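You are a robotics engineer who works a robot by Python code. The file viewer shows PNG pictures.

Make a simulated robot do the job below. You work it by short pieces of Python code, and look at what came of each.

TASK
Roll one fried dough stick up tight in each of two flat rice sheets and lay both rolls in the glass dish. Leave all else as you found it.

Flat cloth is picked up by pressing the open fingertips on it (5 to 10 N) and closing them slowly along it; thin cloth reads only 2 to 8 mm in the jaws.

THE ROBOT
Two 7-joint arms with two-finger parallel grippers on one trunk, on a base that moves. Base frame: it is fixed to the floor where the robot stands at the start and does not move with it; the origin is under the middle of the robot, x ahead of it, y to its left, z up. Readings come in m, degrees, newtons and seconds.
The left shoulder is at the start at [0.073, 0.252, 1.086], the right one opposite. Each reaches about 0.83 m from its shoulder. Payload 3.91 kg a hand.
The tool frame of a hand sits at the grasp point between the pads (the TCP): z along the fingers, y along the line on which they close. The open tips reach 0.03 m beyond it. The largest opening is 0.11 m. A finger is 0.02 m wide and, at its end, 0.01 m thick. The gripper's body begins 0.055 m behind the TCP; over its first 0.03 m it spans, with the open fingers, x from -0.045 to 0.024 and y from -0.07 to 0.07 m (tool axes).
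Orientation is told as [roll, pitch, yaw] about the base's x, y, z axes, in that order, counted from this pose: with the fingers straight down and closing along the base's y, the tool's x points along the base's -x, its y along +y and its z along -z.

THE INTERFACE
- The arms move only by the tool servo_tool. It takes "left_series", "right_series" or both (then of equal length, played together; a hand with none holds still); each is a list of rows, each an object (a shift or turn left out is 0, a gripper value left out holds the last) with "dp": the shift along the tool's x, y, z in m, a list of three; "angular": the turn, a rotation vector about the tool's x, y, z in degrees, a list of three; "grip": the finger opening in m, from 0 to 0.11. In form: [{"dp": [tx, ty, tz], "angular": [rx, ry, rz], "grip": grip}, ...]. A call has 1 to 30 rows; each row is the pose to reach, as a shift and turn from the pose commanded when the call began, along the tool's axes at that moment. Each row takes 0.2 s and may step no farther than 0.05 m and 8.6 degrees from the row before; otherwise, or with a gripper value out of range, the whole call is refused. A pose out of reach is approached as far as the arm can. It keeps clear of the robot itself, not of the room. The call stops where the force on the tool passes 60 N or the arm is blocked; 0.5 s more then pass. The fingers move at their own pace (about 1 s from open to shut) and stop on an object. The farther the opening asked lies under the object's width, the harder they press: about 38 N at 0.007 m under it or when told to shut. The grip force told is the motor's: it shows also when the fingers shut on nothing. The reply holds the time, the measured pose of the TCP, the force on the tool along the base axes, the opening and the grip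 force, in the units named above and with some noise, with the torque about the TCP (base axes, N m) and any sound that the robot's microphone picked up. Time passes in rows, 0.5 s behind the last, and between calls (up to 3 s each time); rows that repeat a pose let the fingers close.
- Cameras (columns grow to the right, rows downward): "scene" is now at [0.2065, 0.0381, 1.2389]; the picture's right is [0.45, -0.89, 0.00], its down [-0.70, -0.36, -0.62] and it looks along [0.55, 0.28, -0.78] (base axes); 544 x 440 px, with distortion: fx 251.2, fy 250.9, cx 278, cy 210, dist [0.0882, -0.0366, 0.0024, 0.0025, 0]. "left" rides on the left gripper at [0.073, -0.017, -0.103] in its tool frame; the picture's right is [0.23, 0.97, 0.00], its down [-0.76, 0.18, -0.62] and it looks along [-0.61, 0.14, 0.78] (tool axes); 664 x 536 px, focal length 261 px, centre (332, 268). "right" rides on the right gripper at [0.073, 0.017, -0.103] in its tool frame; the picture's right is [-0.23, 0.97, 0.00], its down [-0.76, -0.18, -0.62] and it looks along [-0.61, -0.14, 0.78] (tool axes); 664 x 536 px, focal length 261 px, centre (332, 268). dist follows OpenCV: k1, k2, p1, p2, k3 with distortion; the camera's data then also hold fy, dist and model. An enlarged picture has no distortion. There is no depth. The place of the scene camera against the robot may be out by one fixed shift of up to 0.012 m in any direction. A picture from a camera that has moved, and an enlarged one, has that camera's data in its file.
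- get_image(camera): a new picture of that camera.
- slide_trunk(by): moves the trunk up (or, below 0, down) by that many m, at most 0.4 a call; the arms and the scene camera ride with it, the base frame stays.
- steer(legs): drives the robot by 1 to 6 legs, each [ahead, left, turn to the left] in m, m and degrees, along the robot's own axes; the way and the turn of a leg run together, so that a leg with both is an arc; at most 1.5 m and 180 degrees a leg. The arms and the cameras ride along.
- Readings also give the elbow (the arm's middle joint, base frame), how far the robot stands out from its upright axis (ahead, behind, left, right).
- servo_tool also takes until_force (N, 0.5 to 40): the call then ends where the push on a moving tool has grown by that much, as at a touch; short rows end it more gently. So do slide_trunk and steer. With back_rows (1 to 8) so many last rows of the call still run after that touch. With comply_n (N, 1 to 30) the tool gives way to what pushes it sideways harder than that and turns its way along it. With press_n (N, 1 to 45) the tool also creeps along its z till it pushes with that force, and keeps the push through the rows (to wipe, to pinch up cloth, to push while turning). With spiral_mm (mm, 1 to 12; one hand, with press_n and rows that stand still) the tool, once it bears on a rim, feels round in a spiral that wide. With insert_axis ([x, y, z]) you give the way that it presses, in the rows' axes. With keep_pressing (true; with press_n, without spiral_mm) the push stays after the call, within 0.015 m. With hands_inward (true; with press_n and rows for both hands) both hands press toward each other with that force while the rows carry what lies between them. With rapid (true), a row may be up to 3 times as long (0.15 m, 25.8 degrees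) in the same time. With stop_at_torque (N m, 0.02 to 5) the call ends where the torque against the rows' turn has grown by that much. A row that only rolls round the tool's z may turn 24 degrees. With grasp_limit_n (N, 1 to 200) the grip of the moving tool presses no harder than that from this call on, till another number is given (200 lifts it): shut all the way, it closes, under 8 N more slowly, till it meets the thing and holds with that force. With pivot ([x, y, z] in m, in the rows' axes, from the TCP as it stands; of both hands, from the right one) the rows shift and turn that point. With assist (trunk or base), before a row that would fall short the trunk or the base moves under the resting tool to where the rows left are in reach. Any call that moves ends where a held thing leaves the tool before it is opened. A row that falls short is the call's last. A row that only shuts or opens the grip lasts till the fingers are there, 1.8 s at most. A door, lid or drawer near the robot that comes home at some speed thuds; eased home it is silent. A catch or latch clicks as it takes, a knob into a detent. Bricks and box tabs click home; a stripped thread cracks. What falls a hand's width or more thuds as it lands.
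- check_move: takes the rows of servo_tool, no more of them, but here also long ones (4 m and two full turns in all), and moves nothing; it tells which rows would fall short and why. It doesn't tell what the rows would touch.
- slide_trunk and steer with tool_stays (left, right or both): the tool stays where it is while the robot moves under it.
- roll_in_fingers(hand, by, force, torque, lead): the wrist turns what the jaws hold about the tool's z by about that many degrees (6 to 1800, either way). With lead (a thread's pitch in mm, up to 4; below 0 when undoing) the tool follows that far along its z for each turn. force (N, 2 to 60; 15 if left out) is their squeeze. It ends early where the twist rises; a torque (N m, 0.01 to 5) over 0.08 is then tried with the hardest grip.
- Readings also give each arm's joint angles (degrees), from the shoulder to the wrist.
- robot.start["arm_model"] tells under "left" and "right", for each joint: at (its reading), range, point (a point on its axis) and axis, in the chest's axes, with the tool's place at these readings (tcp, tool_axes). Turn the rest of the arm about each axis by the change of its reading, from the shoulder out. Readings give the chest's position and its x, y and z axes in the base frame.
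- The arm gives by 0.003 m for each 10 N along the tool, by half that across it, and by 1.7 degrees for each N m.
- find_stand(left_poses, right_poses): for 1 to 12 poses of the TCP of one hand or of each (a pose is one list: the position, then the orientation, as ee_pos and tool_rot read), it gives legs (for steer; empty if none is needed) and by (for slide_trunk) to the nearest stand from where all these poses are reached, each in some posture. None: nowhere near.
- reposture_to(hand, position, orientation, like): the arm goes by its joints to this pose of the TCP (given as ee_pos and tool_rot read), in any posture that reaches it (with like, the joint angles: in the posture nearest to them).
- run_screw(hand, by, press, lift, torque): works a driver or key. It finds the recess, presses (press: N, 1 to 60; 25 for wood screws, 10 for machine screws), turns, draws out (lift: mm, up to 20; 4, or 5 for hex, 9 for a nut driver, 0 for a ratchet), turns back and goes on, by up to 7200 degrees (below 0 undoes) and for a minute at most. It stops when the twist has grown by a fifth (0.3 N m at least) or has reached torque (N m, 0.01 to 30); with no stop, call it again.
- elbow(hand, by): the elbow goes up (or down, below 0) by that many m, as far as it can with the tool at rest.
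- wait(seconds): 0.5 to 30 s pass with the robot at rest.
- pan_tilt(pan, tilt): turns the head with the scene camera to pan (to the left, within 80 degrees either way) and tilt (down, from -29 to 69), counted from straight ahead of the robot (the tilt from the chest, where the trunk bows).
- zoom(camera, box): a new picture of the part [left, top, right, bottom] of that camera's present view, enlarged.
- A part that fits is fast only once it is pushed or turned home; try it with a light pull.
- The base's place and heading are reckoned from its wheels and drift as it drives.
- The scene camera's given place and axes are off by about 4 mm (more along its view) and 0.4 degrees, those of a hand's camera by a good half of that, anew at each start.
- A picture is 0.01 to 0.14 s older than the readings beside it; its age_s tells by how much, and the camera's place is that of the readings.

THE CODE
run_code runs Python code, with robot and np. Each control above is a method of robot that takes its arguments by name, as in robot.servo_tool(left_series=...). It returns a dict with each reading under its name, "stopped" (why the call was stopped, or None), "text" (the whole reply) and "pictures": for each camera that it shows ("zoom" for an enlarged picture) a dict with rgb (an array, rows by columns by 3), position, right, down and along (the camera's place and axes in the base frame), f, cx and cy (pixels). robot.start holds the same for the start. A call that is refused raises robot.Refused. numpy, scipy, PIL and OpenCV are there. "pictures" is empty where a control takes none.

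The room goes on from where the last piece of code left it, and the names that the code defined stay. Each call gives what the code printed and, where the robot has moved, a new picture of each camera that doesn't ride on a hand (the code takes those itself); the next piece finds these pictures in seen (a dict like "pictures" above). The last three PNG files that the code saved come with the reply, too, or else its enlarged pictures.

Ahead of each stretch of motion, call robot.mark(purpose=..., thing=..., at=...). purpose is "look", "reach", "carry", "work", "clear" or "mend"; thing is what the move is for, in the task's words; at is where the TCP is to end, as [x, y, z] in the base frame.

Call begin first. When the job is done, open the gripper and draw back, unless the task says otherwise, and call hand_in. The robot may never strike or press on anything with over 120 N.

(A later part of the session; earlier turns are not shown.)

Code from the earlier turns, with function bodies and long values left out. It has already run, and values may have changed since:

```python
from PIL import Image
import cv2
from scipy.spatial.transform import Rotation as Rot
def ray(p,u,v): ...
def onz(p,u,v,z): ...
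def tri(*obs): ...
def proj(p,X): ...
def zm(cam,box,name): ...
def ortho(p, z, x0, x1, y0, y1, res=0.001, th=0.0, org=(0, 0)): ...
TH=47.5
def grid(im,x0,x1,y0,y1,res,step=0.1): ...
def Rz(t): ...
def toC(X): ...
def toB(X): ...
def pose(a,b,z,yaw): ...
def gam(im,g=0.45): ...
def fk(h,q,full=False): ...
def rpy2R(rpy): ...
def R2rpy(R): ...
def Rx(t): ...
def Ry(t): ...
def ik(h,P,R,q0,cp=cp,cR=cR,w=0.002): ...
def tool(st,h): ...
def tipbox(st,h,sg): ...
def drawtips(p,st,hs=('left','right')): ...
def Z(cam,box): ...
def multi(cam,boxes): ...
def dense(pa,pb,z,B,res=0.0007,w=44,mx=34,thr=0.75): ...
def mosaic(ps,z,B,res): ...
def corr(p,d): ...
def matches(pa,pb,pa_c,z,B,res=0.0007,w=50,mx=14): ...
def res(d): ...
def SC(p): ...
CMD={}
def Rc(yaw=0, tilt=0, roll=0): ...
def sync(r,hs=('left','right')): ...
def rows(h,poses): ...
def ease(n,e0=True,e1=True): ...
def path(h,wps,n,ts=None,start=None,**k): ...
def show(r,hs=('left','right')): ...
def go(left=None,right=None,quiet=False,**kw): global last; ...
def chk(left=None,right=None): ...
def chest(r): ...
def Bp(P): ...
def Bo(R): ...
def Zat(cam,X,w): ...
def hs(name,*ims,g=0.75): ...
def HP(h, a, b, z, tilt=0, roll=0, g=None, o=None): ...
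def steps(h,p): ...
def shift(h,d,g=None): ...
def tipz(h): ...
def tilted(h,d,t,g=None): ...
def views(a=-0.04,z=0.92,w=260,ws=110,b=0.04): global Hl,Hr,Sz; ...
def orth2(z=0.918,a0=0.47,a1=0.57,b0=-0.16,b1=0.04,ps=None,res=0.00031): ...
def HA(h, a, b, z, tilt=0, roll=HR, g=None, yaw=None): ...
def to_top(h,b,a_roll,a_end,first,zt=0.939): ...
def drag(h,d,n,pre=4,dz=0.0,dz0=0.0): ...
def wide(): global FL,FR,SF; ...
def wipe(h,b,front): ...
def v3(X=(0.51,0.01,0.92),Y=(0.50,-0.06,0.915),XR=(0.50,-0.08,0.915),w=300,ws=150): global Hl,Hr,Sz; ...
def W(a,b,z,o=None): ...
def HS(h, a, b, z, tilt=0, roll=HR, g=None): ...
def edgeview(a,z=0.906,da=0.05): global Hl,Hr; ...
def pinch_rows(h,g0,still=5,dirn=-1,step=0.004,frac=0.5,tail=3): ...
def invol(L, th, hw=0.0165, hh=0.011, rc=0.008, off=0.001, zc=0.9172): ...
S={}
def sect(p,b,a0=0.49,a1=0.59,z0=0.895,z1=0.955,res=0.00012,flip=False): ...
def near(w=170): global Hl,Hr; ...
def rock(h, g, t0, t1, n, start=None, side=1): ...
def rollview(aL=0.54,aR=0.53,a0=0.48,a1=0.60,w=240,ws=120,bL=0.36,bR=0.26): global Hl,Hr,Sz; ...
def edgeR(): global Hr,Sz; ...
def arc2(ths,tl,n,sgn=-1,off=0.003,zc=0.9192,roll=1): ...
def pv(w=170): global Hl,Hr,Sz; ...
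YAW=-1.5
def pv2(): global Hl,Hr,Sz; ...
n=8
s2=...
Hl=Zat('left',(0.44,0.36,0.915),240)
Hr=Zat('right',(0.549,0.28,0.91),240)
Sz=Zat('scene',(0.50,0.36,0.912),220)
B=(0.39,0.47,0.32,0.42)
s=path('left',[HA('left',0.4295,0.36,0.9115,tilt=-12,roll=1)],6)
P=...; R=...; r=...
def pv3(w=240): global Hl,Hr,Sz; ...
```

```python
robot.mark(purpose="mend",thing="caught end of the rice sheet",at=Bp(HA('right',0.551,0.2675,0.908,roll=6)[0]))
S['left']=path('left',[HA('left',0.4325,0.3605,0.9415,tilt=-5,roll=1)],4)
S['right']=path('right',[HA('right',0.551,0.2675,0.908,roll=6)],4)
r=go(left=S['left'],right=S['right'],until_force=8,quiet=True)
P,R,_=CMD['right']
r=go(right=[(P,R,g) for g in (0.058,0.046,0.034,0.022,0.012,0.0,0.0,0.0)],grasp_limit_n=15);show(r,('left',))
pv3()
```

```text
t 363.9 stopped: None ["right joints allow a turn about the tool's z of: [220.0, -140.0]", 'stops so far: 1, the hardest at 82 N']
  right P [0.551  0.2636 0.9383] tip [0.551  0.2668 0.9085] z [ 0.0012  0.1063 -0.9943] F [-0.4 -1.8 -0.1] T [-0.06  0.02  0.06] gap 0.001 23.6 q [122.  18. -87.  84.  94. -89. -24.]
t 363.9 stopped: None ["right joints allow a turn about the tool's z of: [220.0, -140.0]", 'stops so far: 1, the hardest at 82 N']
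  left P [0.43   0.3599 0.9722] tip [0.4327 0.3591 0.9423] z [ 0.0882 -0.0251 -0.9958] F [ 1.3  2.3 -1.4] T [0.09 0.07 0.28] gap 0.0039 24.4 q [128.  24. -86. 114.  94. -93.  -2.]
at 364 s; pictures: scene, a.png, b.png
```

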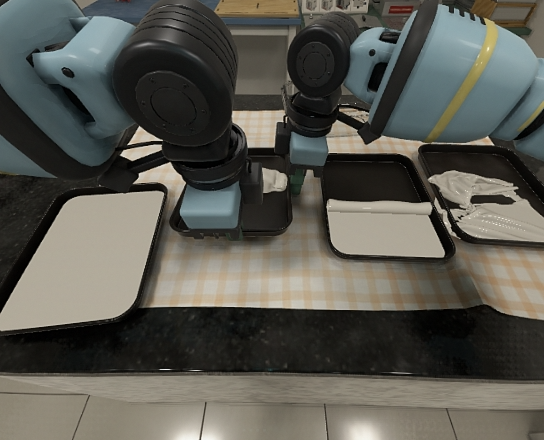

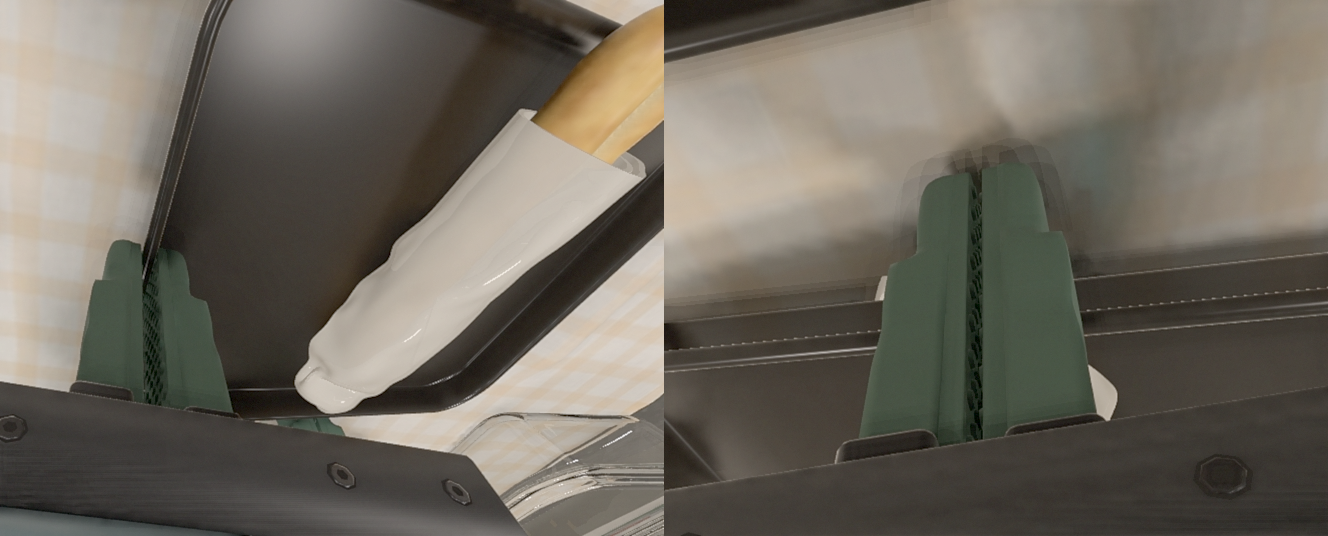

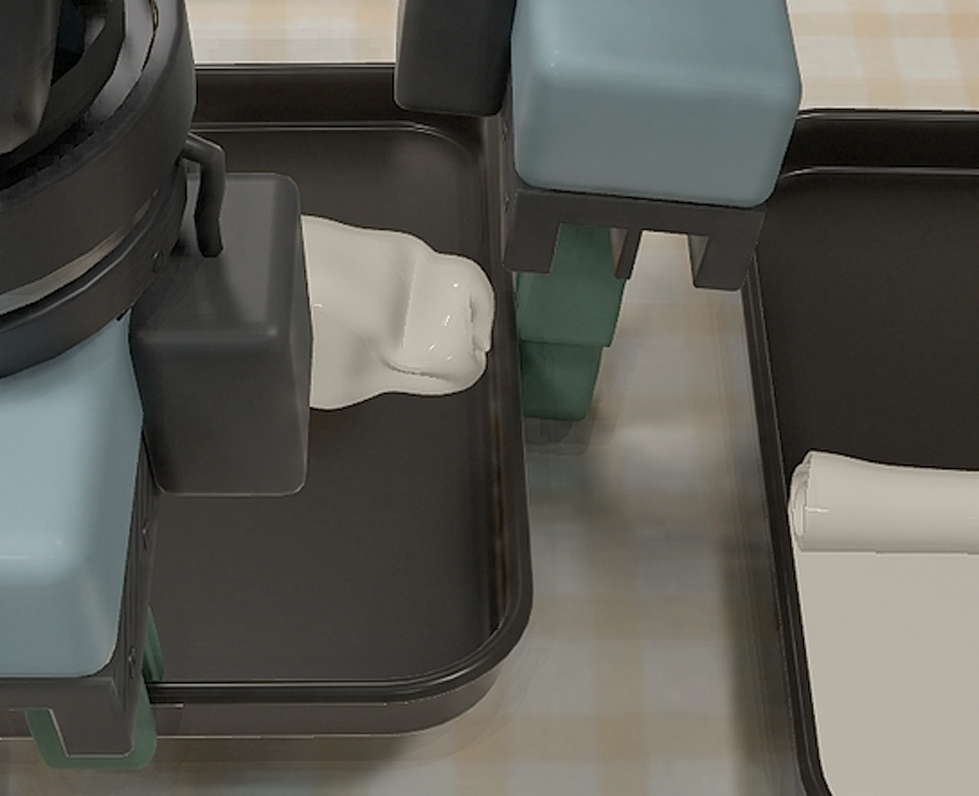

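```python
pv3(200)
Sz2=Zat('scene',(0.52,0.36,0.915),300);hs('c.png',cv2.resize(Sz2['rgb'],None,fx=1.8,fy=1.8,interpolation=cv2.INTER_CUBIC),g=0.8)
print(last['text'])
```

```text
time: 363.9
left_ee_pos: [0.0252, 0.5602, 0.9722]
left_tool_rot: [5.1, -1.3, -44.1]
left_wrist_force: [-0.8, 2.5, -1.4]
left_mean force: [-0.86, 1.08, -1.66]
left_ft_torque: [0.01, 0.11, 0.28]
left_finger_gap: 0.0039
left_grip_force: 24.4
left_joint angles: [127.8, 24.1, -85.5, 113.5, 94.1, -92.9, -1.5]
left_elbow: [-0.232, 0.7387, 1.1337]
right_ee_pos: [0.1779, 0.5843, 0.9383]
right_tool_rot: [0.1, -6.1, 135.9]
right_wrist_force: [1.0, -1.5, -0.1]
right_mean force: [0.83, -1.39, -0.03]
right_ft_torque: [-0.06, -0.03, 0.06]
right_finger_gap: 0.001
right_grip_force: 23.6
right_joint angles: [122.1, 18.5, -86.6, 83.6, 93.9, -88.6, -23.5]
right_elbow: [0.2832, 0.2744, 1.0991]
right joints allow a turn about the tool's z of: [220.0, -140.0]
trunk travel left (down, up): [-0.353, 0.161]
robot x, y, heading: [-0.231, 0.2122, 47.3]
stands out: [0.61, 0.305, 0.42, 0.396]
chest position: [-0.1929, 0.2494, 1.1021]
chest axes: [[0.5868, 0.6325, -0.5056], [-0.7331, 0.6801, 0.0], [0.3439, 0.3707, 0.8628]]
head pan, tilt: [0.0, 50.0]
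stops so far: 1, the hardest at 82 N
at 364 s; pictures: a.png, b.png, c.png
```

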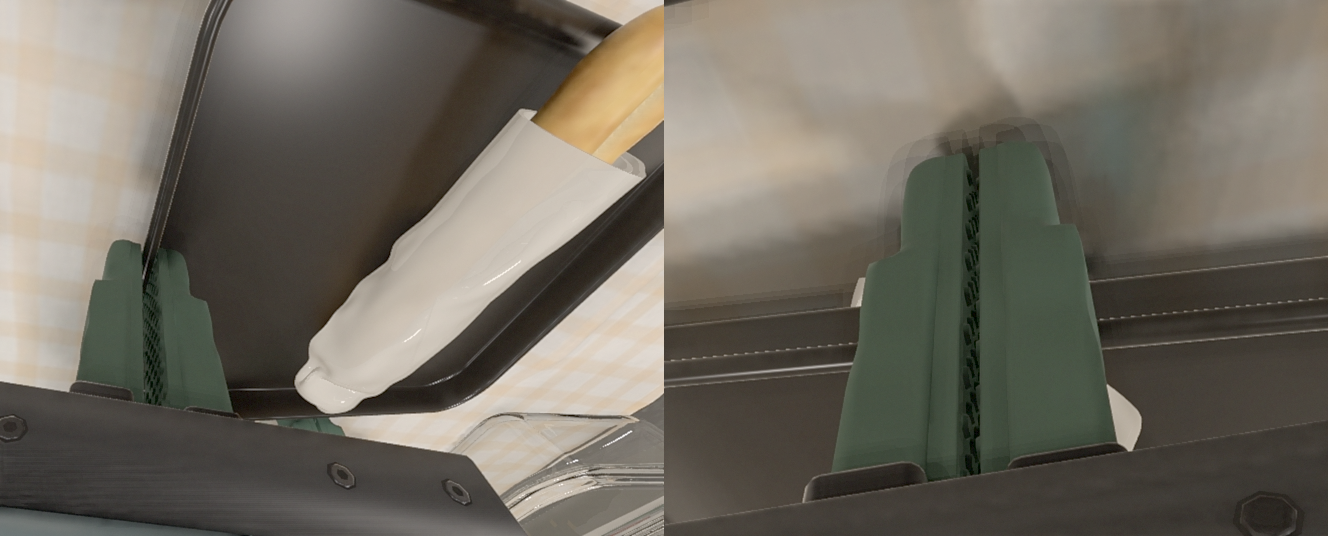

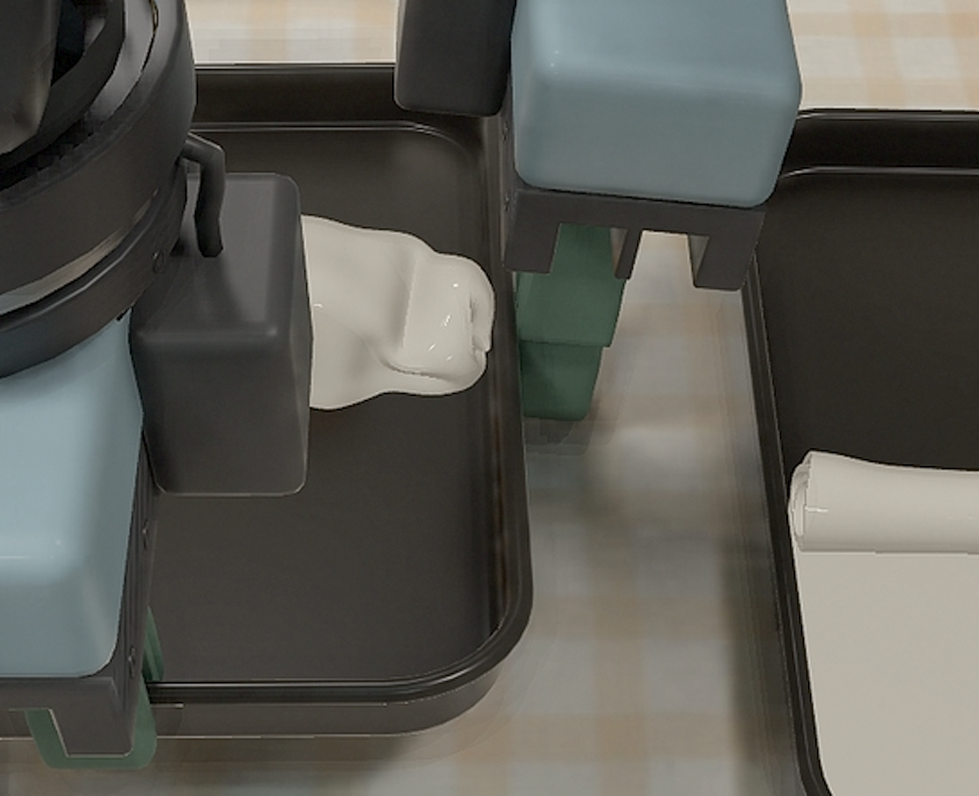

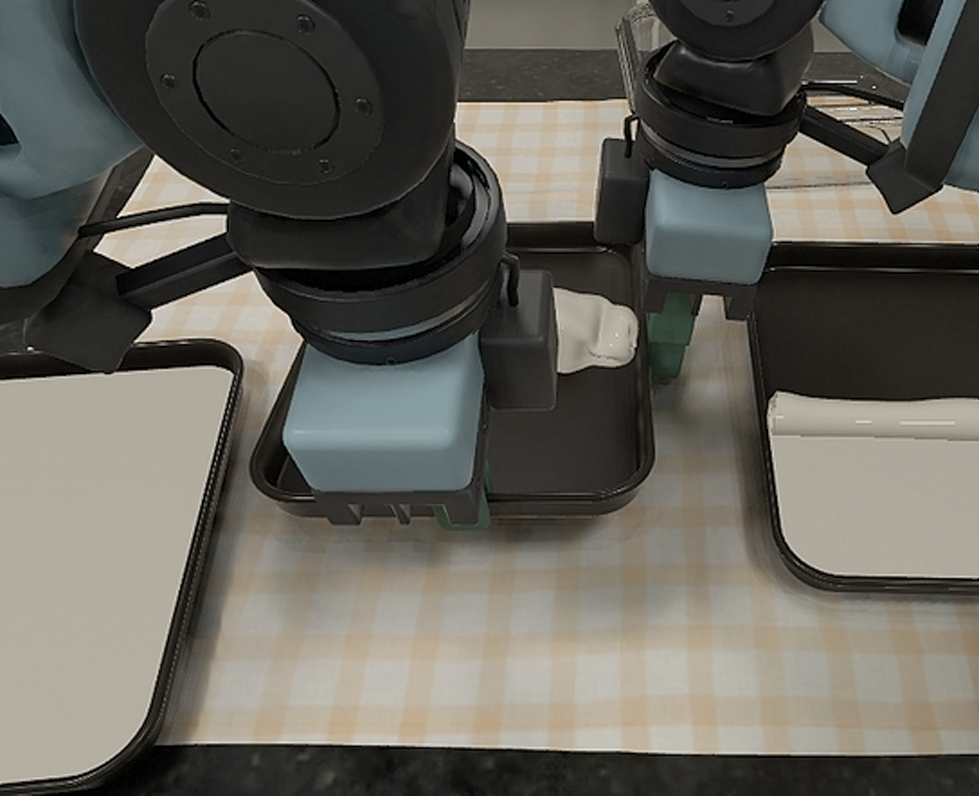

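```python
h='right'
p=HA(h,0.551,0.2578,0.9105,roll=6)
robot.mark(purpose='mend',thing='rice sheet caught under the tray',at=Bp(p[0]))
r=go(right=path(h,[p],5),until_force=10)
show(r,('left',));pv3(220)
```

```text
t 365.2 stopped: None ["right joints allow a turn about the tool's z of: [200.0, -140.0]", 'stops so far: 1, the hardest at 82 N']
  right P [0.5515 0.2556 0.9394] tip [0.5515 0.2589 0.9096] z [-0.      0.1098 -0.994 ] F [ 0.2 -0.2  0.4] T [-0.02  0.02  0.02] gap 0.001 23.2 q [122.  20. -86.  84.  94. -89. -24.]
t 365.2 stopped: None ["right joints allow a turn about the tool's z of: [200.0, -140.0]", 'stops so far: 1, the hardest at 82 N']
  left P [0.4298 0.3595 0.9722] tip [0.4325 0.3588 0.9423] z [ 0.0881 -0.0257 -0.9958] F [ 0.2 -0.2 -2. ] T [0.02 0.08 0.05] gap 0.0036 23.2 q [128.  24. -86. 114.  94. -93.  -2.]
at 365 s; pictures: scene, a.png, b.png
```

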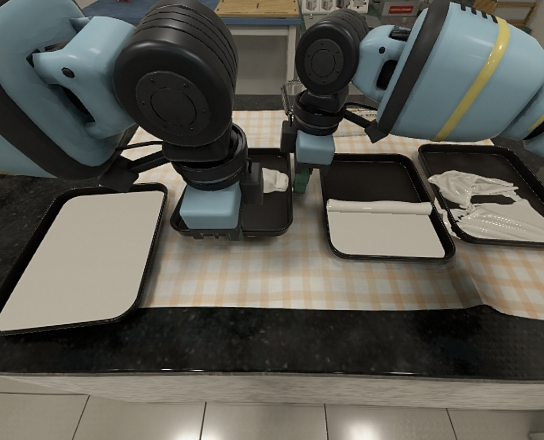

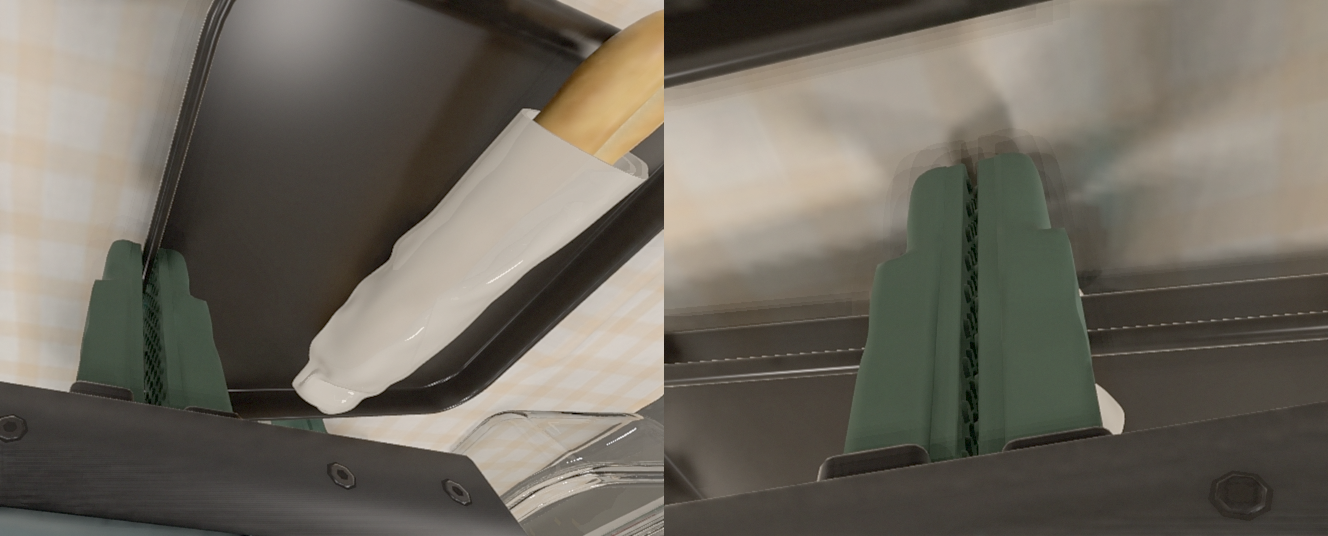

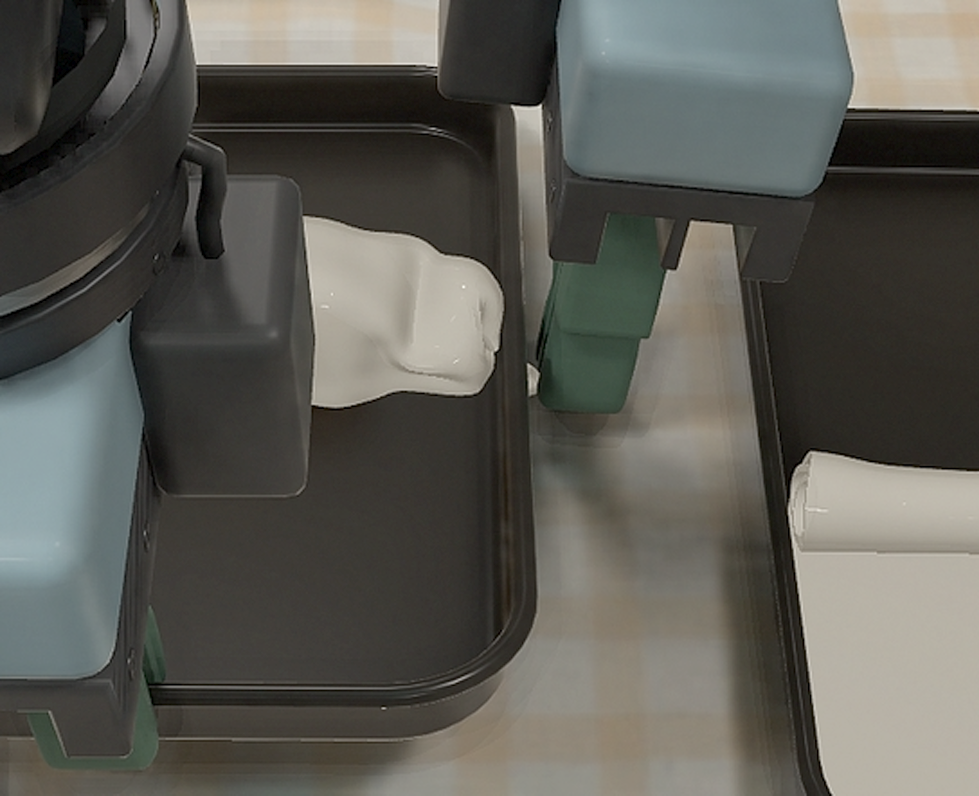

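```python
PIV=np.array([0.655,0.36,0.9035])
def tray_tilt(dth,n,start=None):
    P,R,_=start or CMD['left'];ax=Rz(YAW)@np.array([0,1.,0]);out=[]
    for s in ease(n):
        Q=Rot.from_rotvec(ax*np.radians(dth*s)).as_matrix();out.append((PIV+Q@(P-PIV),Q@R,None))
    return out
L=tray_tilt(7.5,10);print(L[-1][0]+0.03*L[-1][1][:,2],L[-1][1][:,2])
p=HA('right',0.553,0.250,0.934,tilt=12,roll=36,g=0.07)
Rr=path('right',[HA('right',0.552,0.252,0.922,tilt=4,roll=14,g=0.02),p],10)
print(steps('right',Rr));chk(left=L,right=Rr)
for q in Rr[::3]:
    P,R,g=q
    print(np.round(P+0.03*R[:,2],4),np.round(P+R@np.array([0.073,0.017,-0.103]),3))
```

```text
[0.4394 0.3603 0.9702] [-0.0441 -0.0163 -0.9989]
(np.float64(0.006723451494146473), np.float64(4.4763383169964905))
every row is in reach
[0.5511 0.2571 0.9119] [0.533 0.169 1.035]
[0.5522 0.2511 0.9241] [0.542 0.143 1.031]
[0.5529 0.249  0.9314] [0.547 0.12  1.013]
[0.553 0.25  0.934] [0.546 0.113 1.001]
at 365 s; pictures: scene
```

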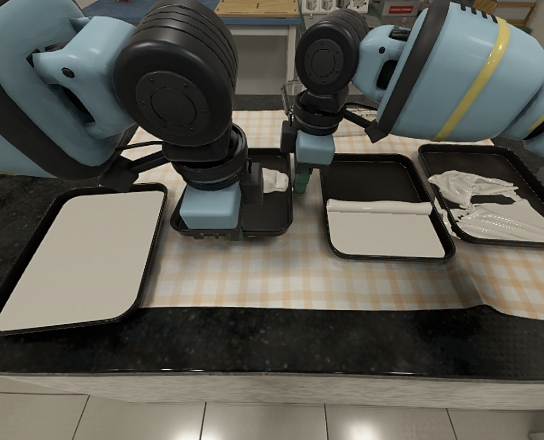

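```python
robot.mark(purpose='mend',thing='rice sheet caught under the tray',at=Bp(Rr[-1][0]))
r=go(left=L,right=Rr)
Hr=Zat('right',(0.555,0.275,0.935),300);Hl=Zat('left',(0.54,0.36,0.94),420);hs('a.png',Hl,Hr,g=0.6)
Sz=Zat('scene',(0.54,0.28,0.935),130);hs('b.png',cv2.resize(Sz['rgb'],None,fx=1.8,fy=1.8,interpolation=cv2.INTER_CUBIC),g=0.7)
```

```text
t 367.7 stopped: None ["left joints allow a turn about the tool's z of: [160.0, -200.0]", "right joints allow a turn about the tool's z of: [230.0, -140.0]", 'stops so far: 1, the hardest at 82 N']
  left P [0.4401 0.3606 1.0023] tip [0.4389 0.36   0.9723] z [-0.0424 -0.0197 -0.9989] F [-0.9  1.4 -2.7] T [0.04 0.13 0.01] gap 0.0036 23.1 q [130.  23. -83. 105. 104. -97.  -8.]
  right P [0.5582 0.2328 0.9565] tip [0.5536 0.2506 0.9328] z [-0.1525  0.5951 -0.7891] F [-0.1  0.3  0.1] T [0.   0.   0.02] gap 0.0697 0.0 q [112.  31. -73.  82. 112. -79. -35.]
at 368 s; pictures: scene, a.png, b.png
```

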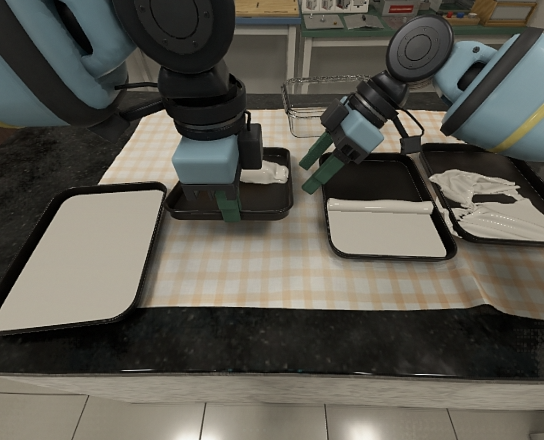

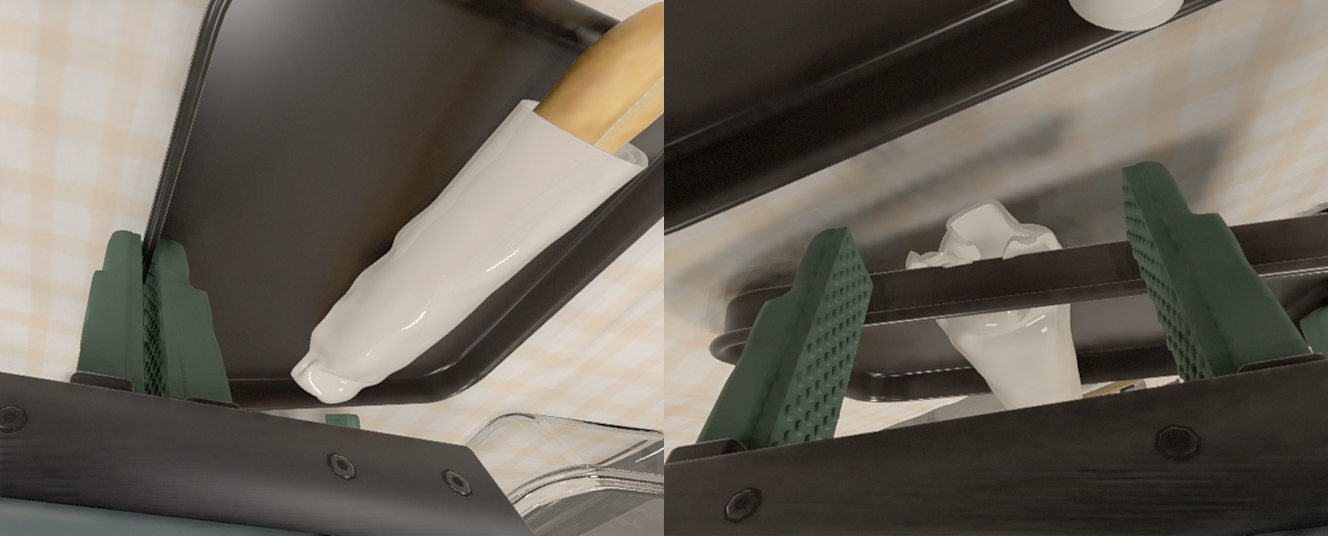

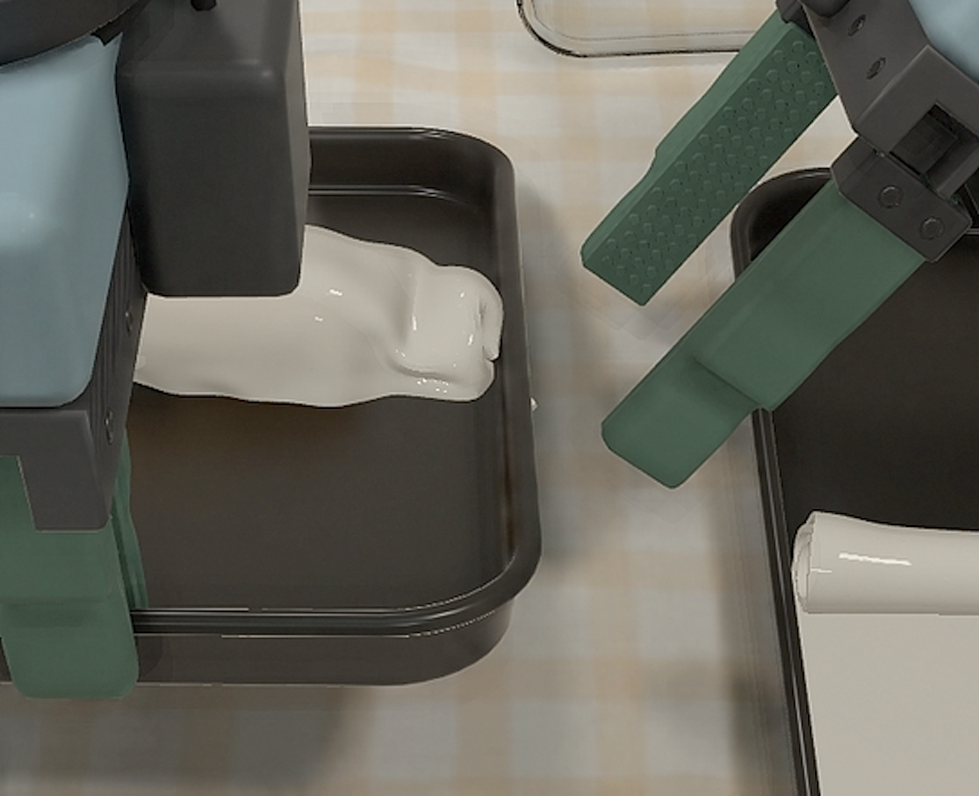

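```python
def rayC(p,u,v):
    d=np.array(p['right'])*(u-p['cx'])/p['f']+np.array(p['down'])*(v-p['cy'])/p['f']+np.array(p['along'])
    return toC(np.array(p['position'])),toC(d/np.linalg.norm(d))
def tri(*obs):
    A=np.zeros((3,3));B=np.zeros(3);rs=[rayC(*o) for o in obs]
    for o,d in rs:
        M=np.eye(3)-np.outer(d,d);A+=M;B+=M@o
    X=np.linalg.solve(A,B)
    return X,[round(float(np.linalg.norm(np.cross(X-o,d))),4) for o,d in rs]
def onpl(p,u,v,ax,val):
    o,d=rayC(p,u,v);return o+d*(val-o[ax])/d[ax]
print(Hr['rgb'].shape,Sz['rgb'].shape)
print('tip',tri((Hr,995-664,200),(Sz,536/1.8,403/1.8)))
for nm,uv in dict(rimfar=(880-664,326),rimnear=(1130-664,288),botfar=(880-664,272),botnear=(1125-664,243),sfar=(908-664,262),snear=(1060-664,243),stip=(995-664,200),sl=(948-664,220)).items():
    print(nm,[np.round(onpl(Hr,*uv,1,b),4) for b in (0.274,0.284)])
for uv in [(520,250),(530,400),(540,540)]:
    print([np.round(onpl(Sz,uv[0]/1.8,uv[1]/1.8,2,z),4) for z in (0.93,0.945,0.96)])
Hz=Zat('right',(0.555,0.278,0.93),130);hs('a.png',Hz,g=0.6)
```

```text
(536, 664, 3) (442, 544, 3)
tip (array([0.5503, 0.2691, 0.9199]), [0.0036, 0.0036])
rimfar [array([0.5946, 0.274 , 0.9379]), array([0.5976, 0.284 , 0.9341])]
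rimnear [array([0.5223, 0.274 , 0.9564]), array([0.5208, 0.284 , 0.9537])]
botfar [array([0.5894, 0.274 , 0.9213]), array([0.5921, 0.284 , 0.9165])]
botnear [array([0.5182, 0.274 , 0.9434]), array([0.5165, 0.284 , 0.94  ])]
sfar [array([0.58 , 0.274, 0.922]), array([0.5821, 0.284 , 0.9172])]
snear [array([0.5351, 0.274 , 0.9357]), array([0.5344, 0.284 , 0.9317])]
stip [array([0.548 , 0.274 , 0.9143]), array([0.5481, 0.284 , 0.909 ])]
sl [array([0.5637, 0.274 , 0.9142]), array([0.5648, 0.284 , 0.9089])]
[array([0.5992, 0.2722, 0.93  ]), array([0.5809, 0.2737, 0.945 ]), array([0.5627, 0.2751, 0.96  ])]
[array([0.5457, 0.2725, 0.93  ]), array([0.5301, 0.2739, 0.945 ]), array([0.5145, 0.2753, 0.96  ])]
[array([0.5024, 0.2725, 0.93  ]), array([0.4889, 0.274 , 0.945 ]), array([0.4754, 0.2754, 0.96  ])]
at 368 s; pictures: a.png
```

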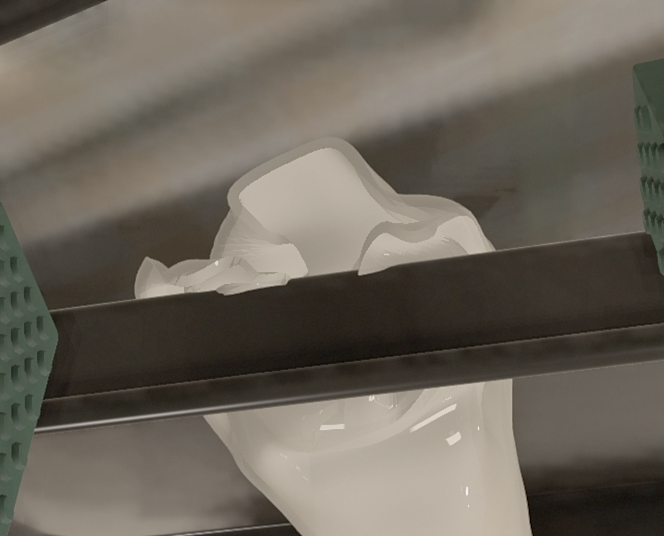

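```python
def TP(th,u,b,n):
    t=np.radians(th);return np.array([PIV[0]-u*np.cos(t)+n*np.sin(t),b,PIV[2]+u*np.sin(t)+n*np.cos(t)])
L=tray_tilt(11,10)
X=TP(26,0.101,0.2813-0.024*0.669,-0.0183+0.024*0.743);print(X)
p=HA('right',*X,tilt=26,roll=42,g=0.054)
Rr=path('right',[p],10)
print(steps('right',Rr));chk(left=L,right=Rr)
P,R,g=p
print('cam',np.round(P+R@np.array([0.073,0.017,-0.103]),3),'body',[np.round(P+R@np.array([0.024,y,-0.055]),3) for y in (-0.07,0.07)])
robot.mark(purpose='mend',thing='rice sheet caught under the tray',at=Bp(Rr[-1][0]))
r=go(left=L,right=Rr)
Hr=Zat('right',TP(26,0.101,0.276,-0.005),220);Hl=Zat('left',(0.55,0.36,0.96),420);hs('a.png',Hl,Hr,g=0.6)
Sz=Zat('scene',(0.55,0.28,0.945),130);hs('b.png',cv2.resize(Sz['rgb'],None,fx=1.8,fy=1.8,interpolation=cv2.INTER_CUBIC),g=0.7)
```

```text
[0.564  0.2652 0.9474]
(np.float64(0.00308249882712616), np.float64(2.099366894643156))
every row is in reach
cam [0.567 0.122 1.   ] body [array([0.646, 0.188, 0.959]), array([0.52 , 0.192, 1.02 ])]
t 370.3 stopped: None ["left joints allow a turn about the tool's z of: [160.0, -210.0]", "right joints allow a turn about the tool's z of: [220.0, -140.0]", 'stops so far: 1, the hardest at 82 N']
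  left P [0.4631 0.3582 1.0415] tip [0.4563 0.3578 1.0123] z [-0.227  -0.0136 -0.9738] F [ 1.   0.2 -2. ] T [0.04 0.09 0.  ] gap 0.0036 24.0 q [ 133.   19.  -83.   89.  115. -104.  -16.]
  right P [0.5734 0.2459 0.9673] tip [0.564  0.2663 0.9474] z [-0.3131  0.6787 -0.6643] F [-0.5  0.5 -0.1] T [0.02 0.02 0.  ] gap 0.0544 0.1 q [111.  25. -72.  67. 123. -85. -36.]
at 370 s; pictures: scene, a.png, b.png
```

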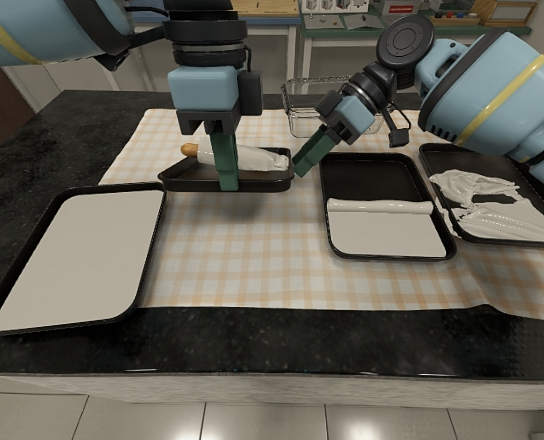

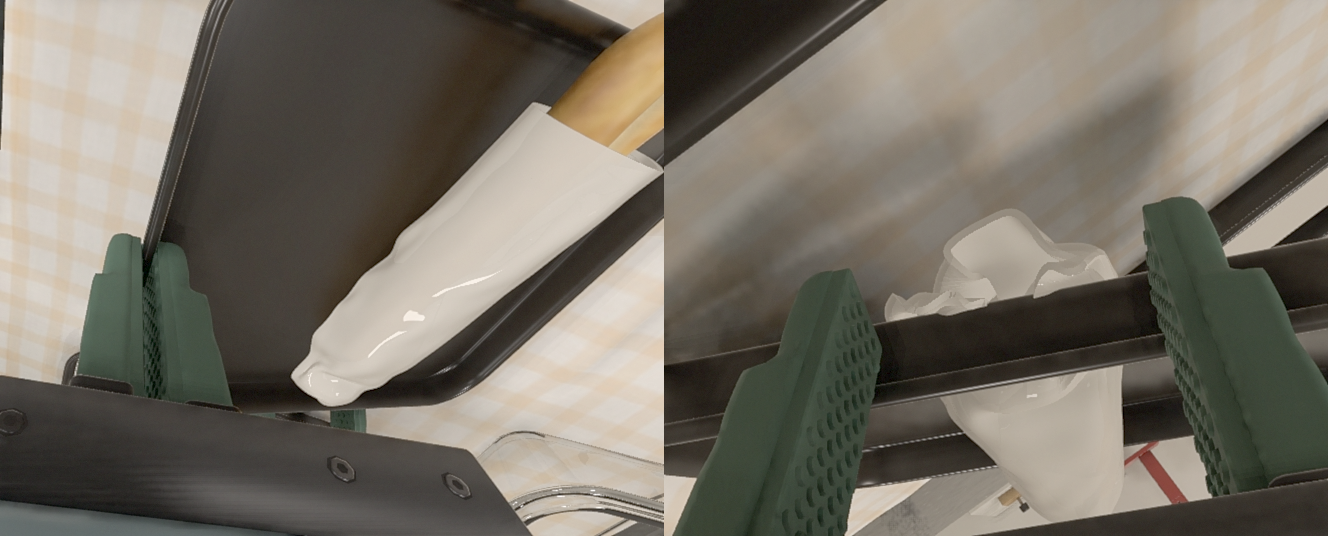

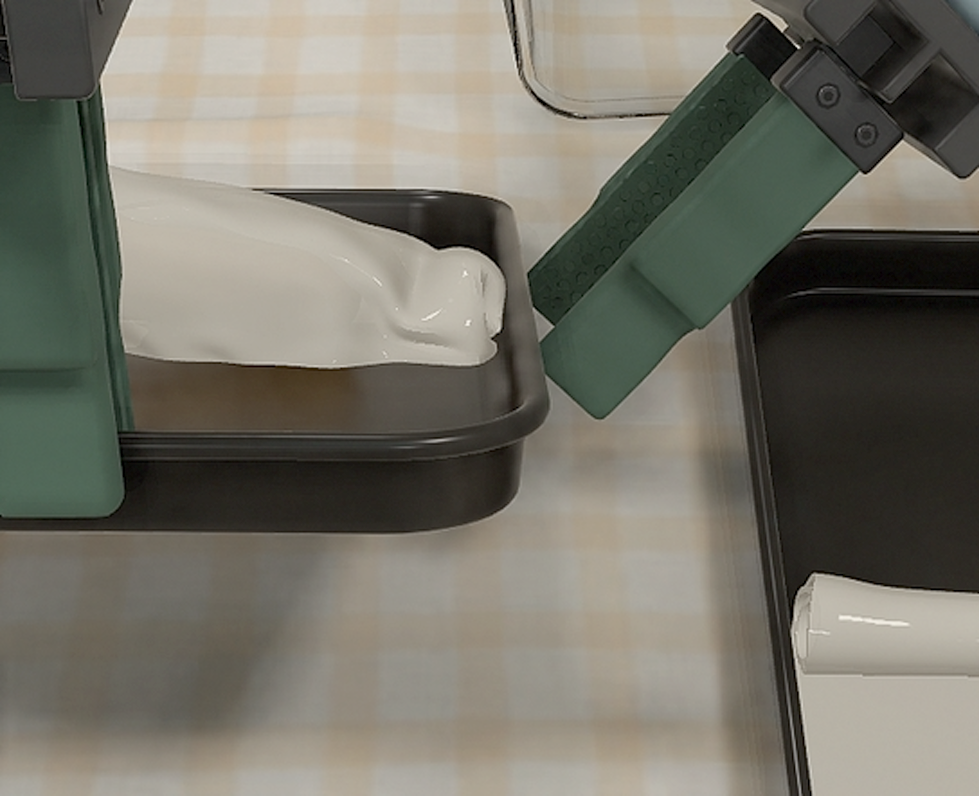

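```python
def UN(X,th=26):
    t=np.radians(th);d=np.array(X)-PIV;return np.round([-d[0]*np.cos(t)+d[2]*np.sin(t),X[1],d[0]*np.sin(t)+d[2]*np.cos(t)],4)
for nm,uv in dict(rimfar=(885-664,402),rimnear=(1160-664,353),botfar=(880-664,324),botnear=(1145-664,271),sfar=(888-664,305),snear=(1108-664,255),stip=(1012-664,210),sl=(945-664,250)).items():
    print(nm,[UN(onpl(Hr,*uv,1,b)) for b in (0.270,0.275,0.280)])
P,R=tool(last,'right');P=toC(P);R=Rz(-TH)@R
for y in (-0.027,0.027):
    for x in (-0.01,0.01): print(x,y,UN(P+R@np.array([x,y,0.03])))
for uv in [(515,215),(535,330),(550,400)]:
    print([UN(onpl(Sz,uv[0]/1.8,uv[1]/1.8,2,z)) for z in (0.93,0.96,0.99,1.01)])
```

```text
rimfar [array([0.0753, 0.27  , 0.0187]), array([0.0737, 0.275 , 0.0177]), array([0.0722, 0.28  , 0.0167])]
rimnear [array([0.1289, 0.27  , 0.0195]), array([0.1292, 0.275 , 0.0185]), array([0.1294, 0.28  , 0.0175])]
botfar [array([0.0764, 0.27  , 0.003 ]), array([0.0749, 0.275 , 0.0014]), array([ 0.0734,  0.28  , -0.0001])]
botnear [array([0.1291, 0.27  , 0.0035]), array([0.1294, 0.275 , 0.002 ]), array([0.1297, 0.28  , 0.0004])]
sfar [array([ 0.0786,  0.27  , -0.0005]), array([ 0.0772,  0.275 , -0.0022]), array([ 0.0757,  0.28  , -0.0038])]
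snear [array([ 0.1229,  0.27  , -0.0011]), array([ 0.123 ,  0.275 , -0.0028]), array([ 0.123 ,  0.28  , -0.0045])]
stip [array([ 0.1063,  0.27  , -0.0142]), array([ 0.1058,  0.275 , -0.0164]), array([ 0.1053,  0.28  , -0.0185])]
sl [array([ 0.0918,  0.27  , -0.0092]), array([ 0.0908,  0.275 , -0.0111]), array([ 0.0898,  0.28  , -0.0131])]
-0.01 -0.027 [0.0738 0.2731 0.0062]
0.01 -0.027 [ 0.0742  0.2584 -0.0073]
-0.01 0.027 [0.1278 0.2741 0.0064]
0.01 0.027 [ 0.1281  0.2594 -0.0071]
[array([0.0267, 0.2717, 0.0165]), array([0.076 , 0.2746, 0.0258]), array([0.1254, 0.2776, 0.0351]), array([0.1583, 0.2796, 0.0413])]
[array([ 0.0682,  0.2689, -0.0038]), array([0.1135, 0.2721, 0.0075]), array([0.1588, 0.2754, 0.0188]), array([0.189 , 0.2775, 0.0263])]
[array([ 0.0911,  0.2667, -0.015 ]), array([ 0.1342,  0.2701, -0.0026]), array([0.1772, 0.2736, 0.0098]), array([0.2059, 0.2759, 0.0181])]
at 370 s; pictures: none, as the robot has not moved
```

```python
X=TP(26,0.101,0.2808,-0.0190)
p=HA('right',*X,tilt=26,roll=42)
robot.mark(purpose='mend',thing='rice sheet caught under the tray',at=Bp(p[0]))
r=go(right=path('right',[p],6),until_force=3.5);show(r,('left',))
def pv4(w=220,th=26):
    global Hl,Hr,Sz
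    P,R=tool(last,'right');tip=toC(P+0.025*R[:,2])
    Hr=Zat('right',tip,w);Hl=Zat('left',(0.55,0.36,0.95),420);hs('a.png',Hl,Hr,g=0.6)
    Sz=Zat('scene',(0.55,0.29,0.94),150);hs('b.png',cv2.resize(Sz['rgb'],None,fx=1.8,fy=1.8,interpolation=cv2.INTER_CUBIC),g=0.7)
pv4()
```

```text
t 371.7 stopped: None ["right joints allow a turn about the tool's z of: [220.0, -140.0]", 'stops so far: 1, the hardest at 82 N']
  right P [0.565  0.261  0.9517] tip [0.5557 0.2814 0.9318] z [-0.3095  0.6797 -0.665 ] F [ 1.1  0.  -0.2] T [0. 0. 0.] gap 0.0544 0.0 q [109.  24. -72.  70. 121. -83. -35.]
t 371.7 stopped: None ["right joints allow a turn about the tool's z of: [220.0, -140.0]", 'stops so far: 1, the hardest at 82 N']
  left P [0.4631 0.3586 1.0419] tip [0.4564 0.3582 1.0127] z [-0.2253 -0.0136 -0.9742] F [ 0.   1.  -2.2] T [0.03 0.09 0.05] gap 0.004 23.9 q [ 133.   19.  -83.   89.  115. -104.  -16.]
at 372 s; pictures: scene, a.png, b.png
```

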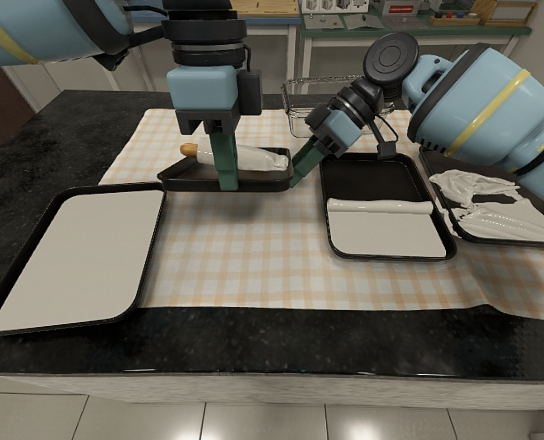

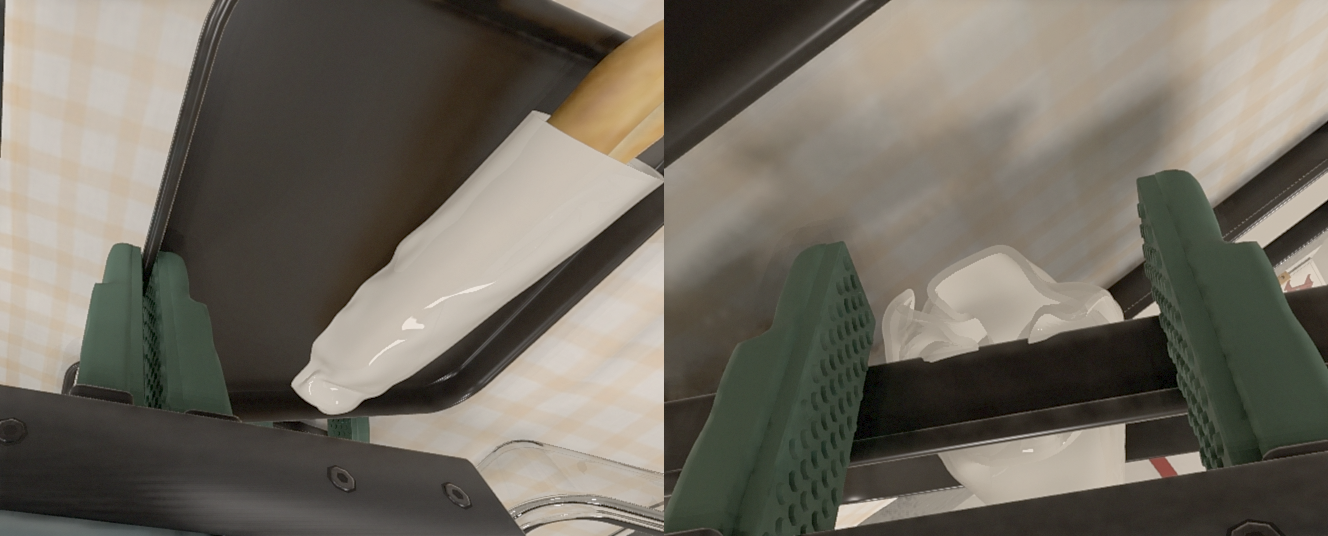

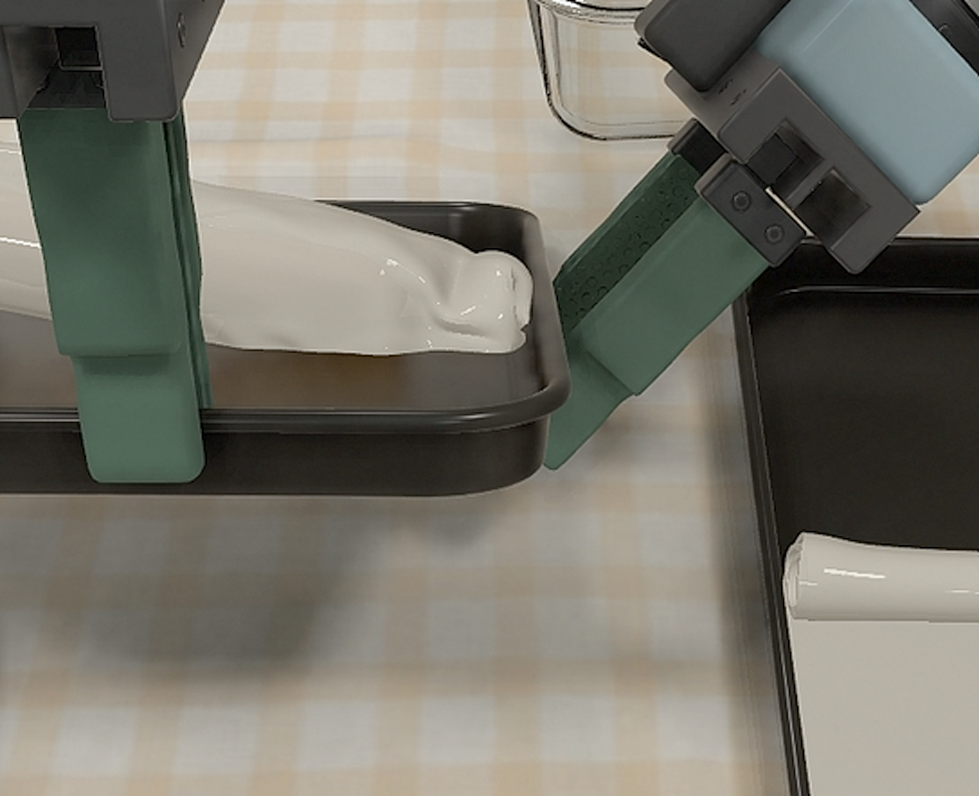

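```python
P,R,_=CMD['right']
rws=[(P,R,g) for g in (0.046,0.038,0.030,0.024,0.018,0.012,0.006,0.0,0.0,0.0)]
r=go(right=rws,grasp_limit_n=22);show(r,('left',));pv4(180)
```

```text
t 379.9 stopped: None ["right joints allow a turn about the tool's z of: [220.0, -140.0]", 'stops so far: 1, the hardest at 82 N']
  right P [0.5649 0.2609 0.9512] tip [0.5556 0.2813 0.9312] z [-0.3103  0.6792 -0.6651] F [ 0.3 -0.7  0.2] T [-0.04 -0.05  0.01] gap 0.0037 23.8 q [109.  24. -72.  70. 121. -83. -35.]
t 379.9 stopped: None ["right joints allow a turn about the tool's z of: [220.0, -140.0]", 'stops so far: 1, the hardest at 82 N']
  left P [0.4632 0.3587 1.042 ] tip [0.4564 0.3582 1.0128] z [-0.2254 -0.0153 -0.9742] F [ 0.2  1.3 -0.1] T [-0.1   0.02  0.08] gap 0.004 23.8 q [ 133.   19.  -83.   89.  115. -104.  -16.]
at 380 s; pictures: scene, a.png, b.png
```

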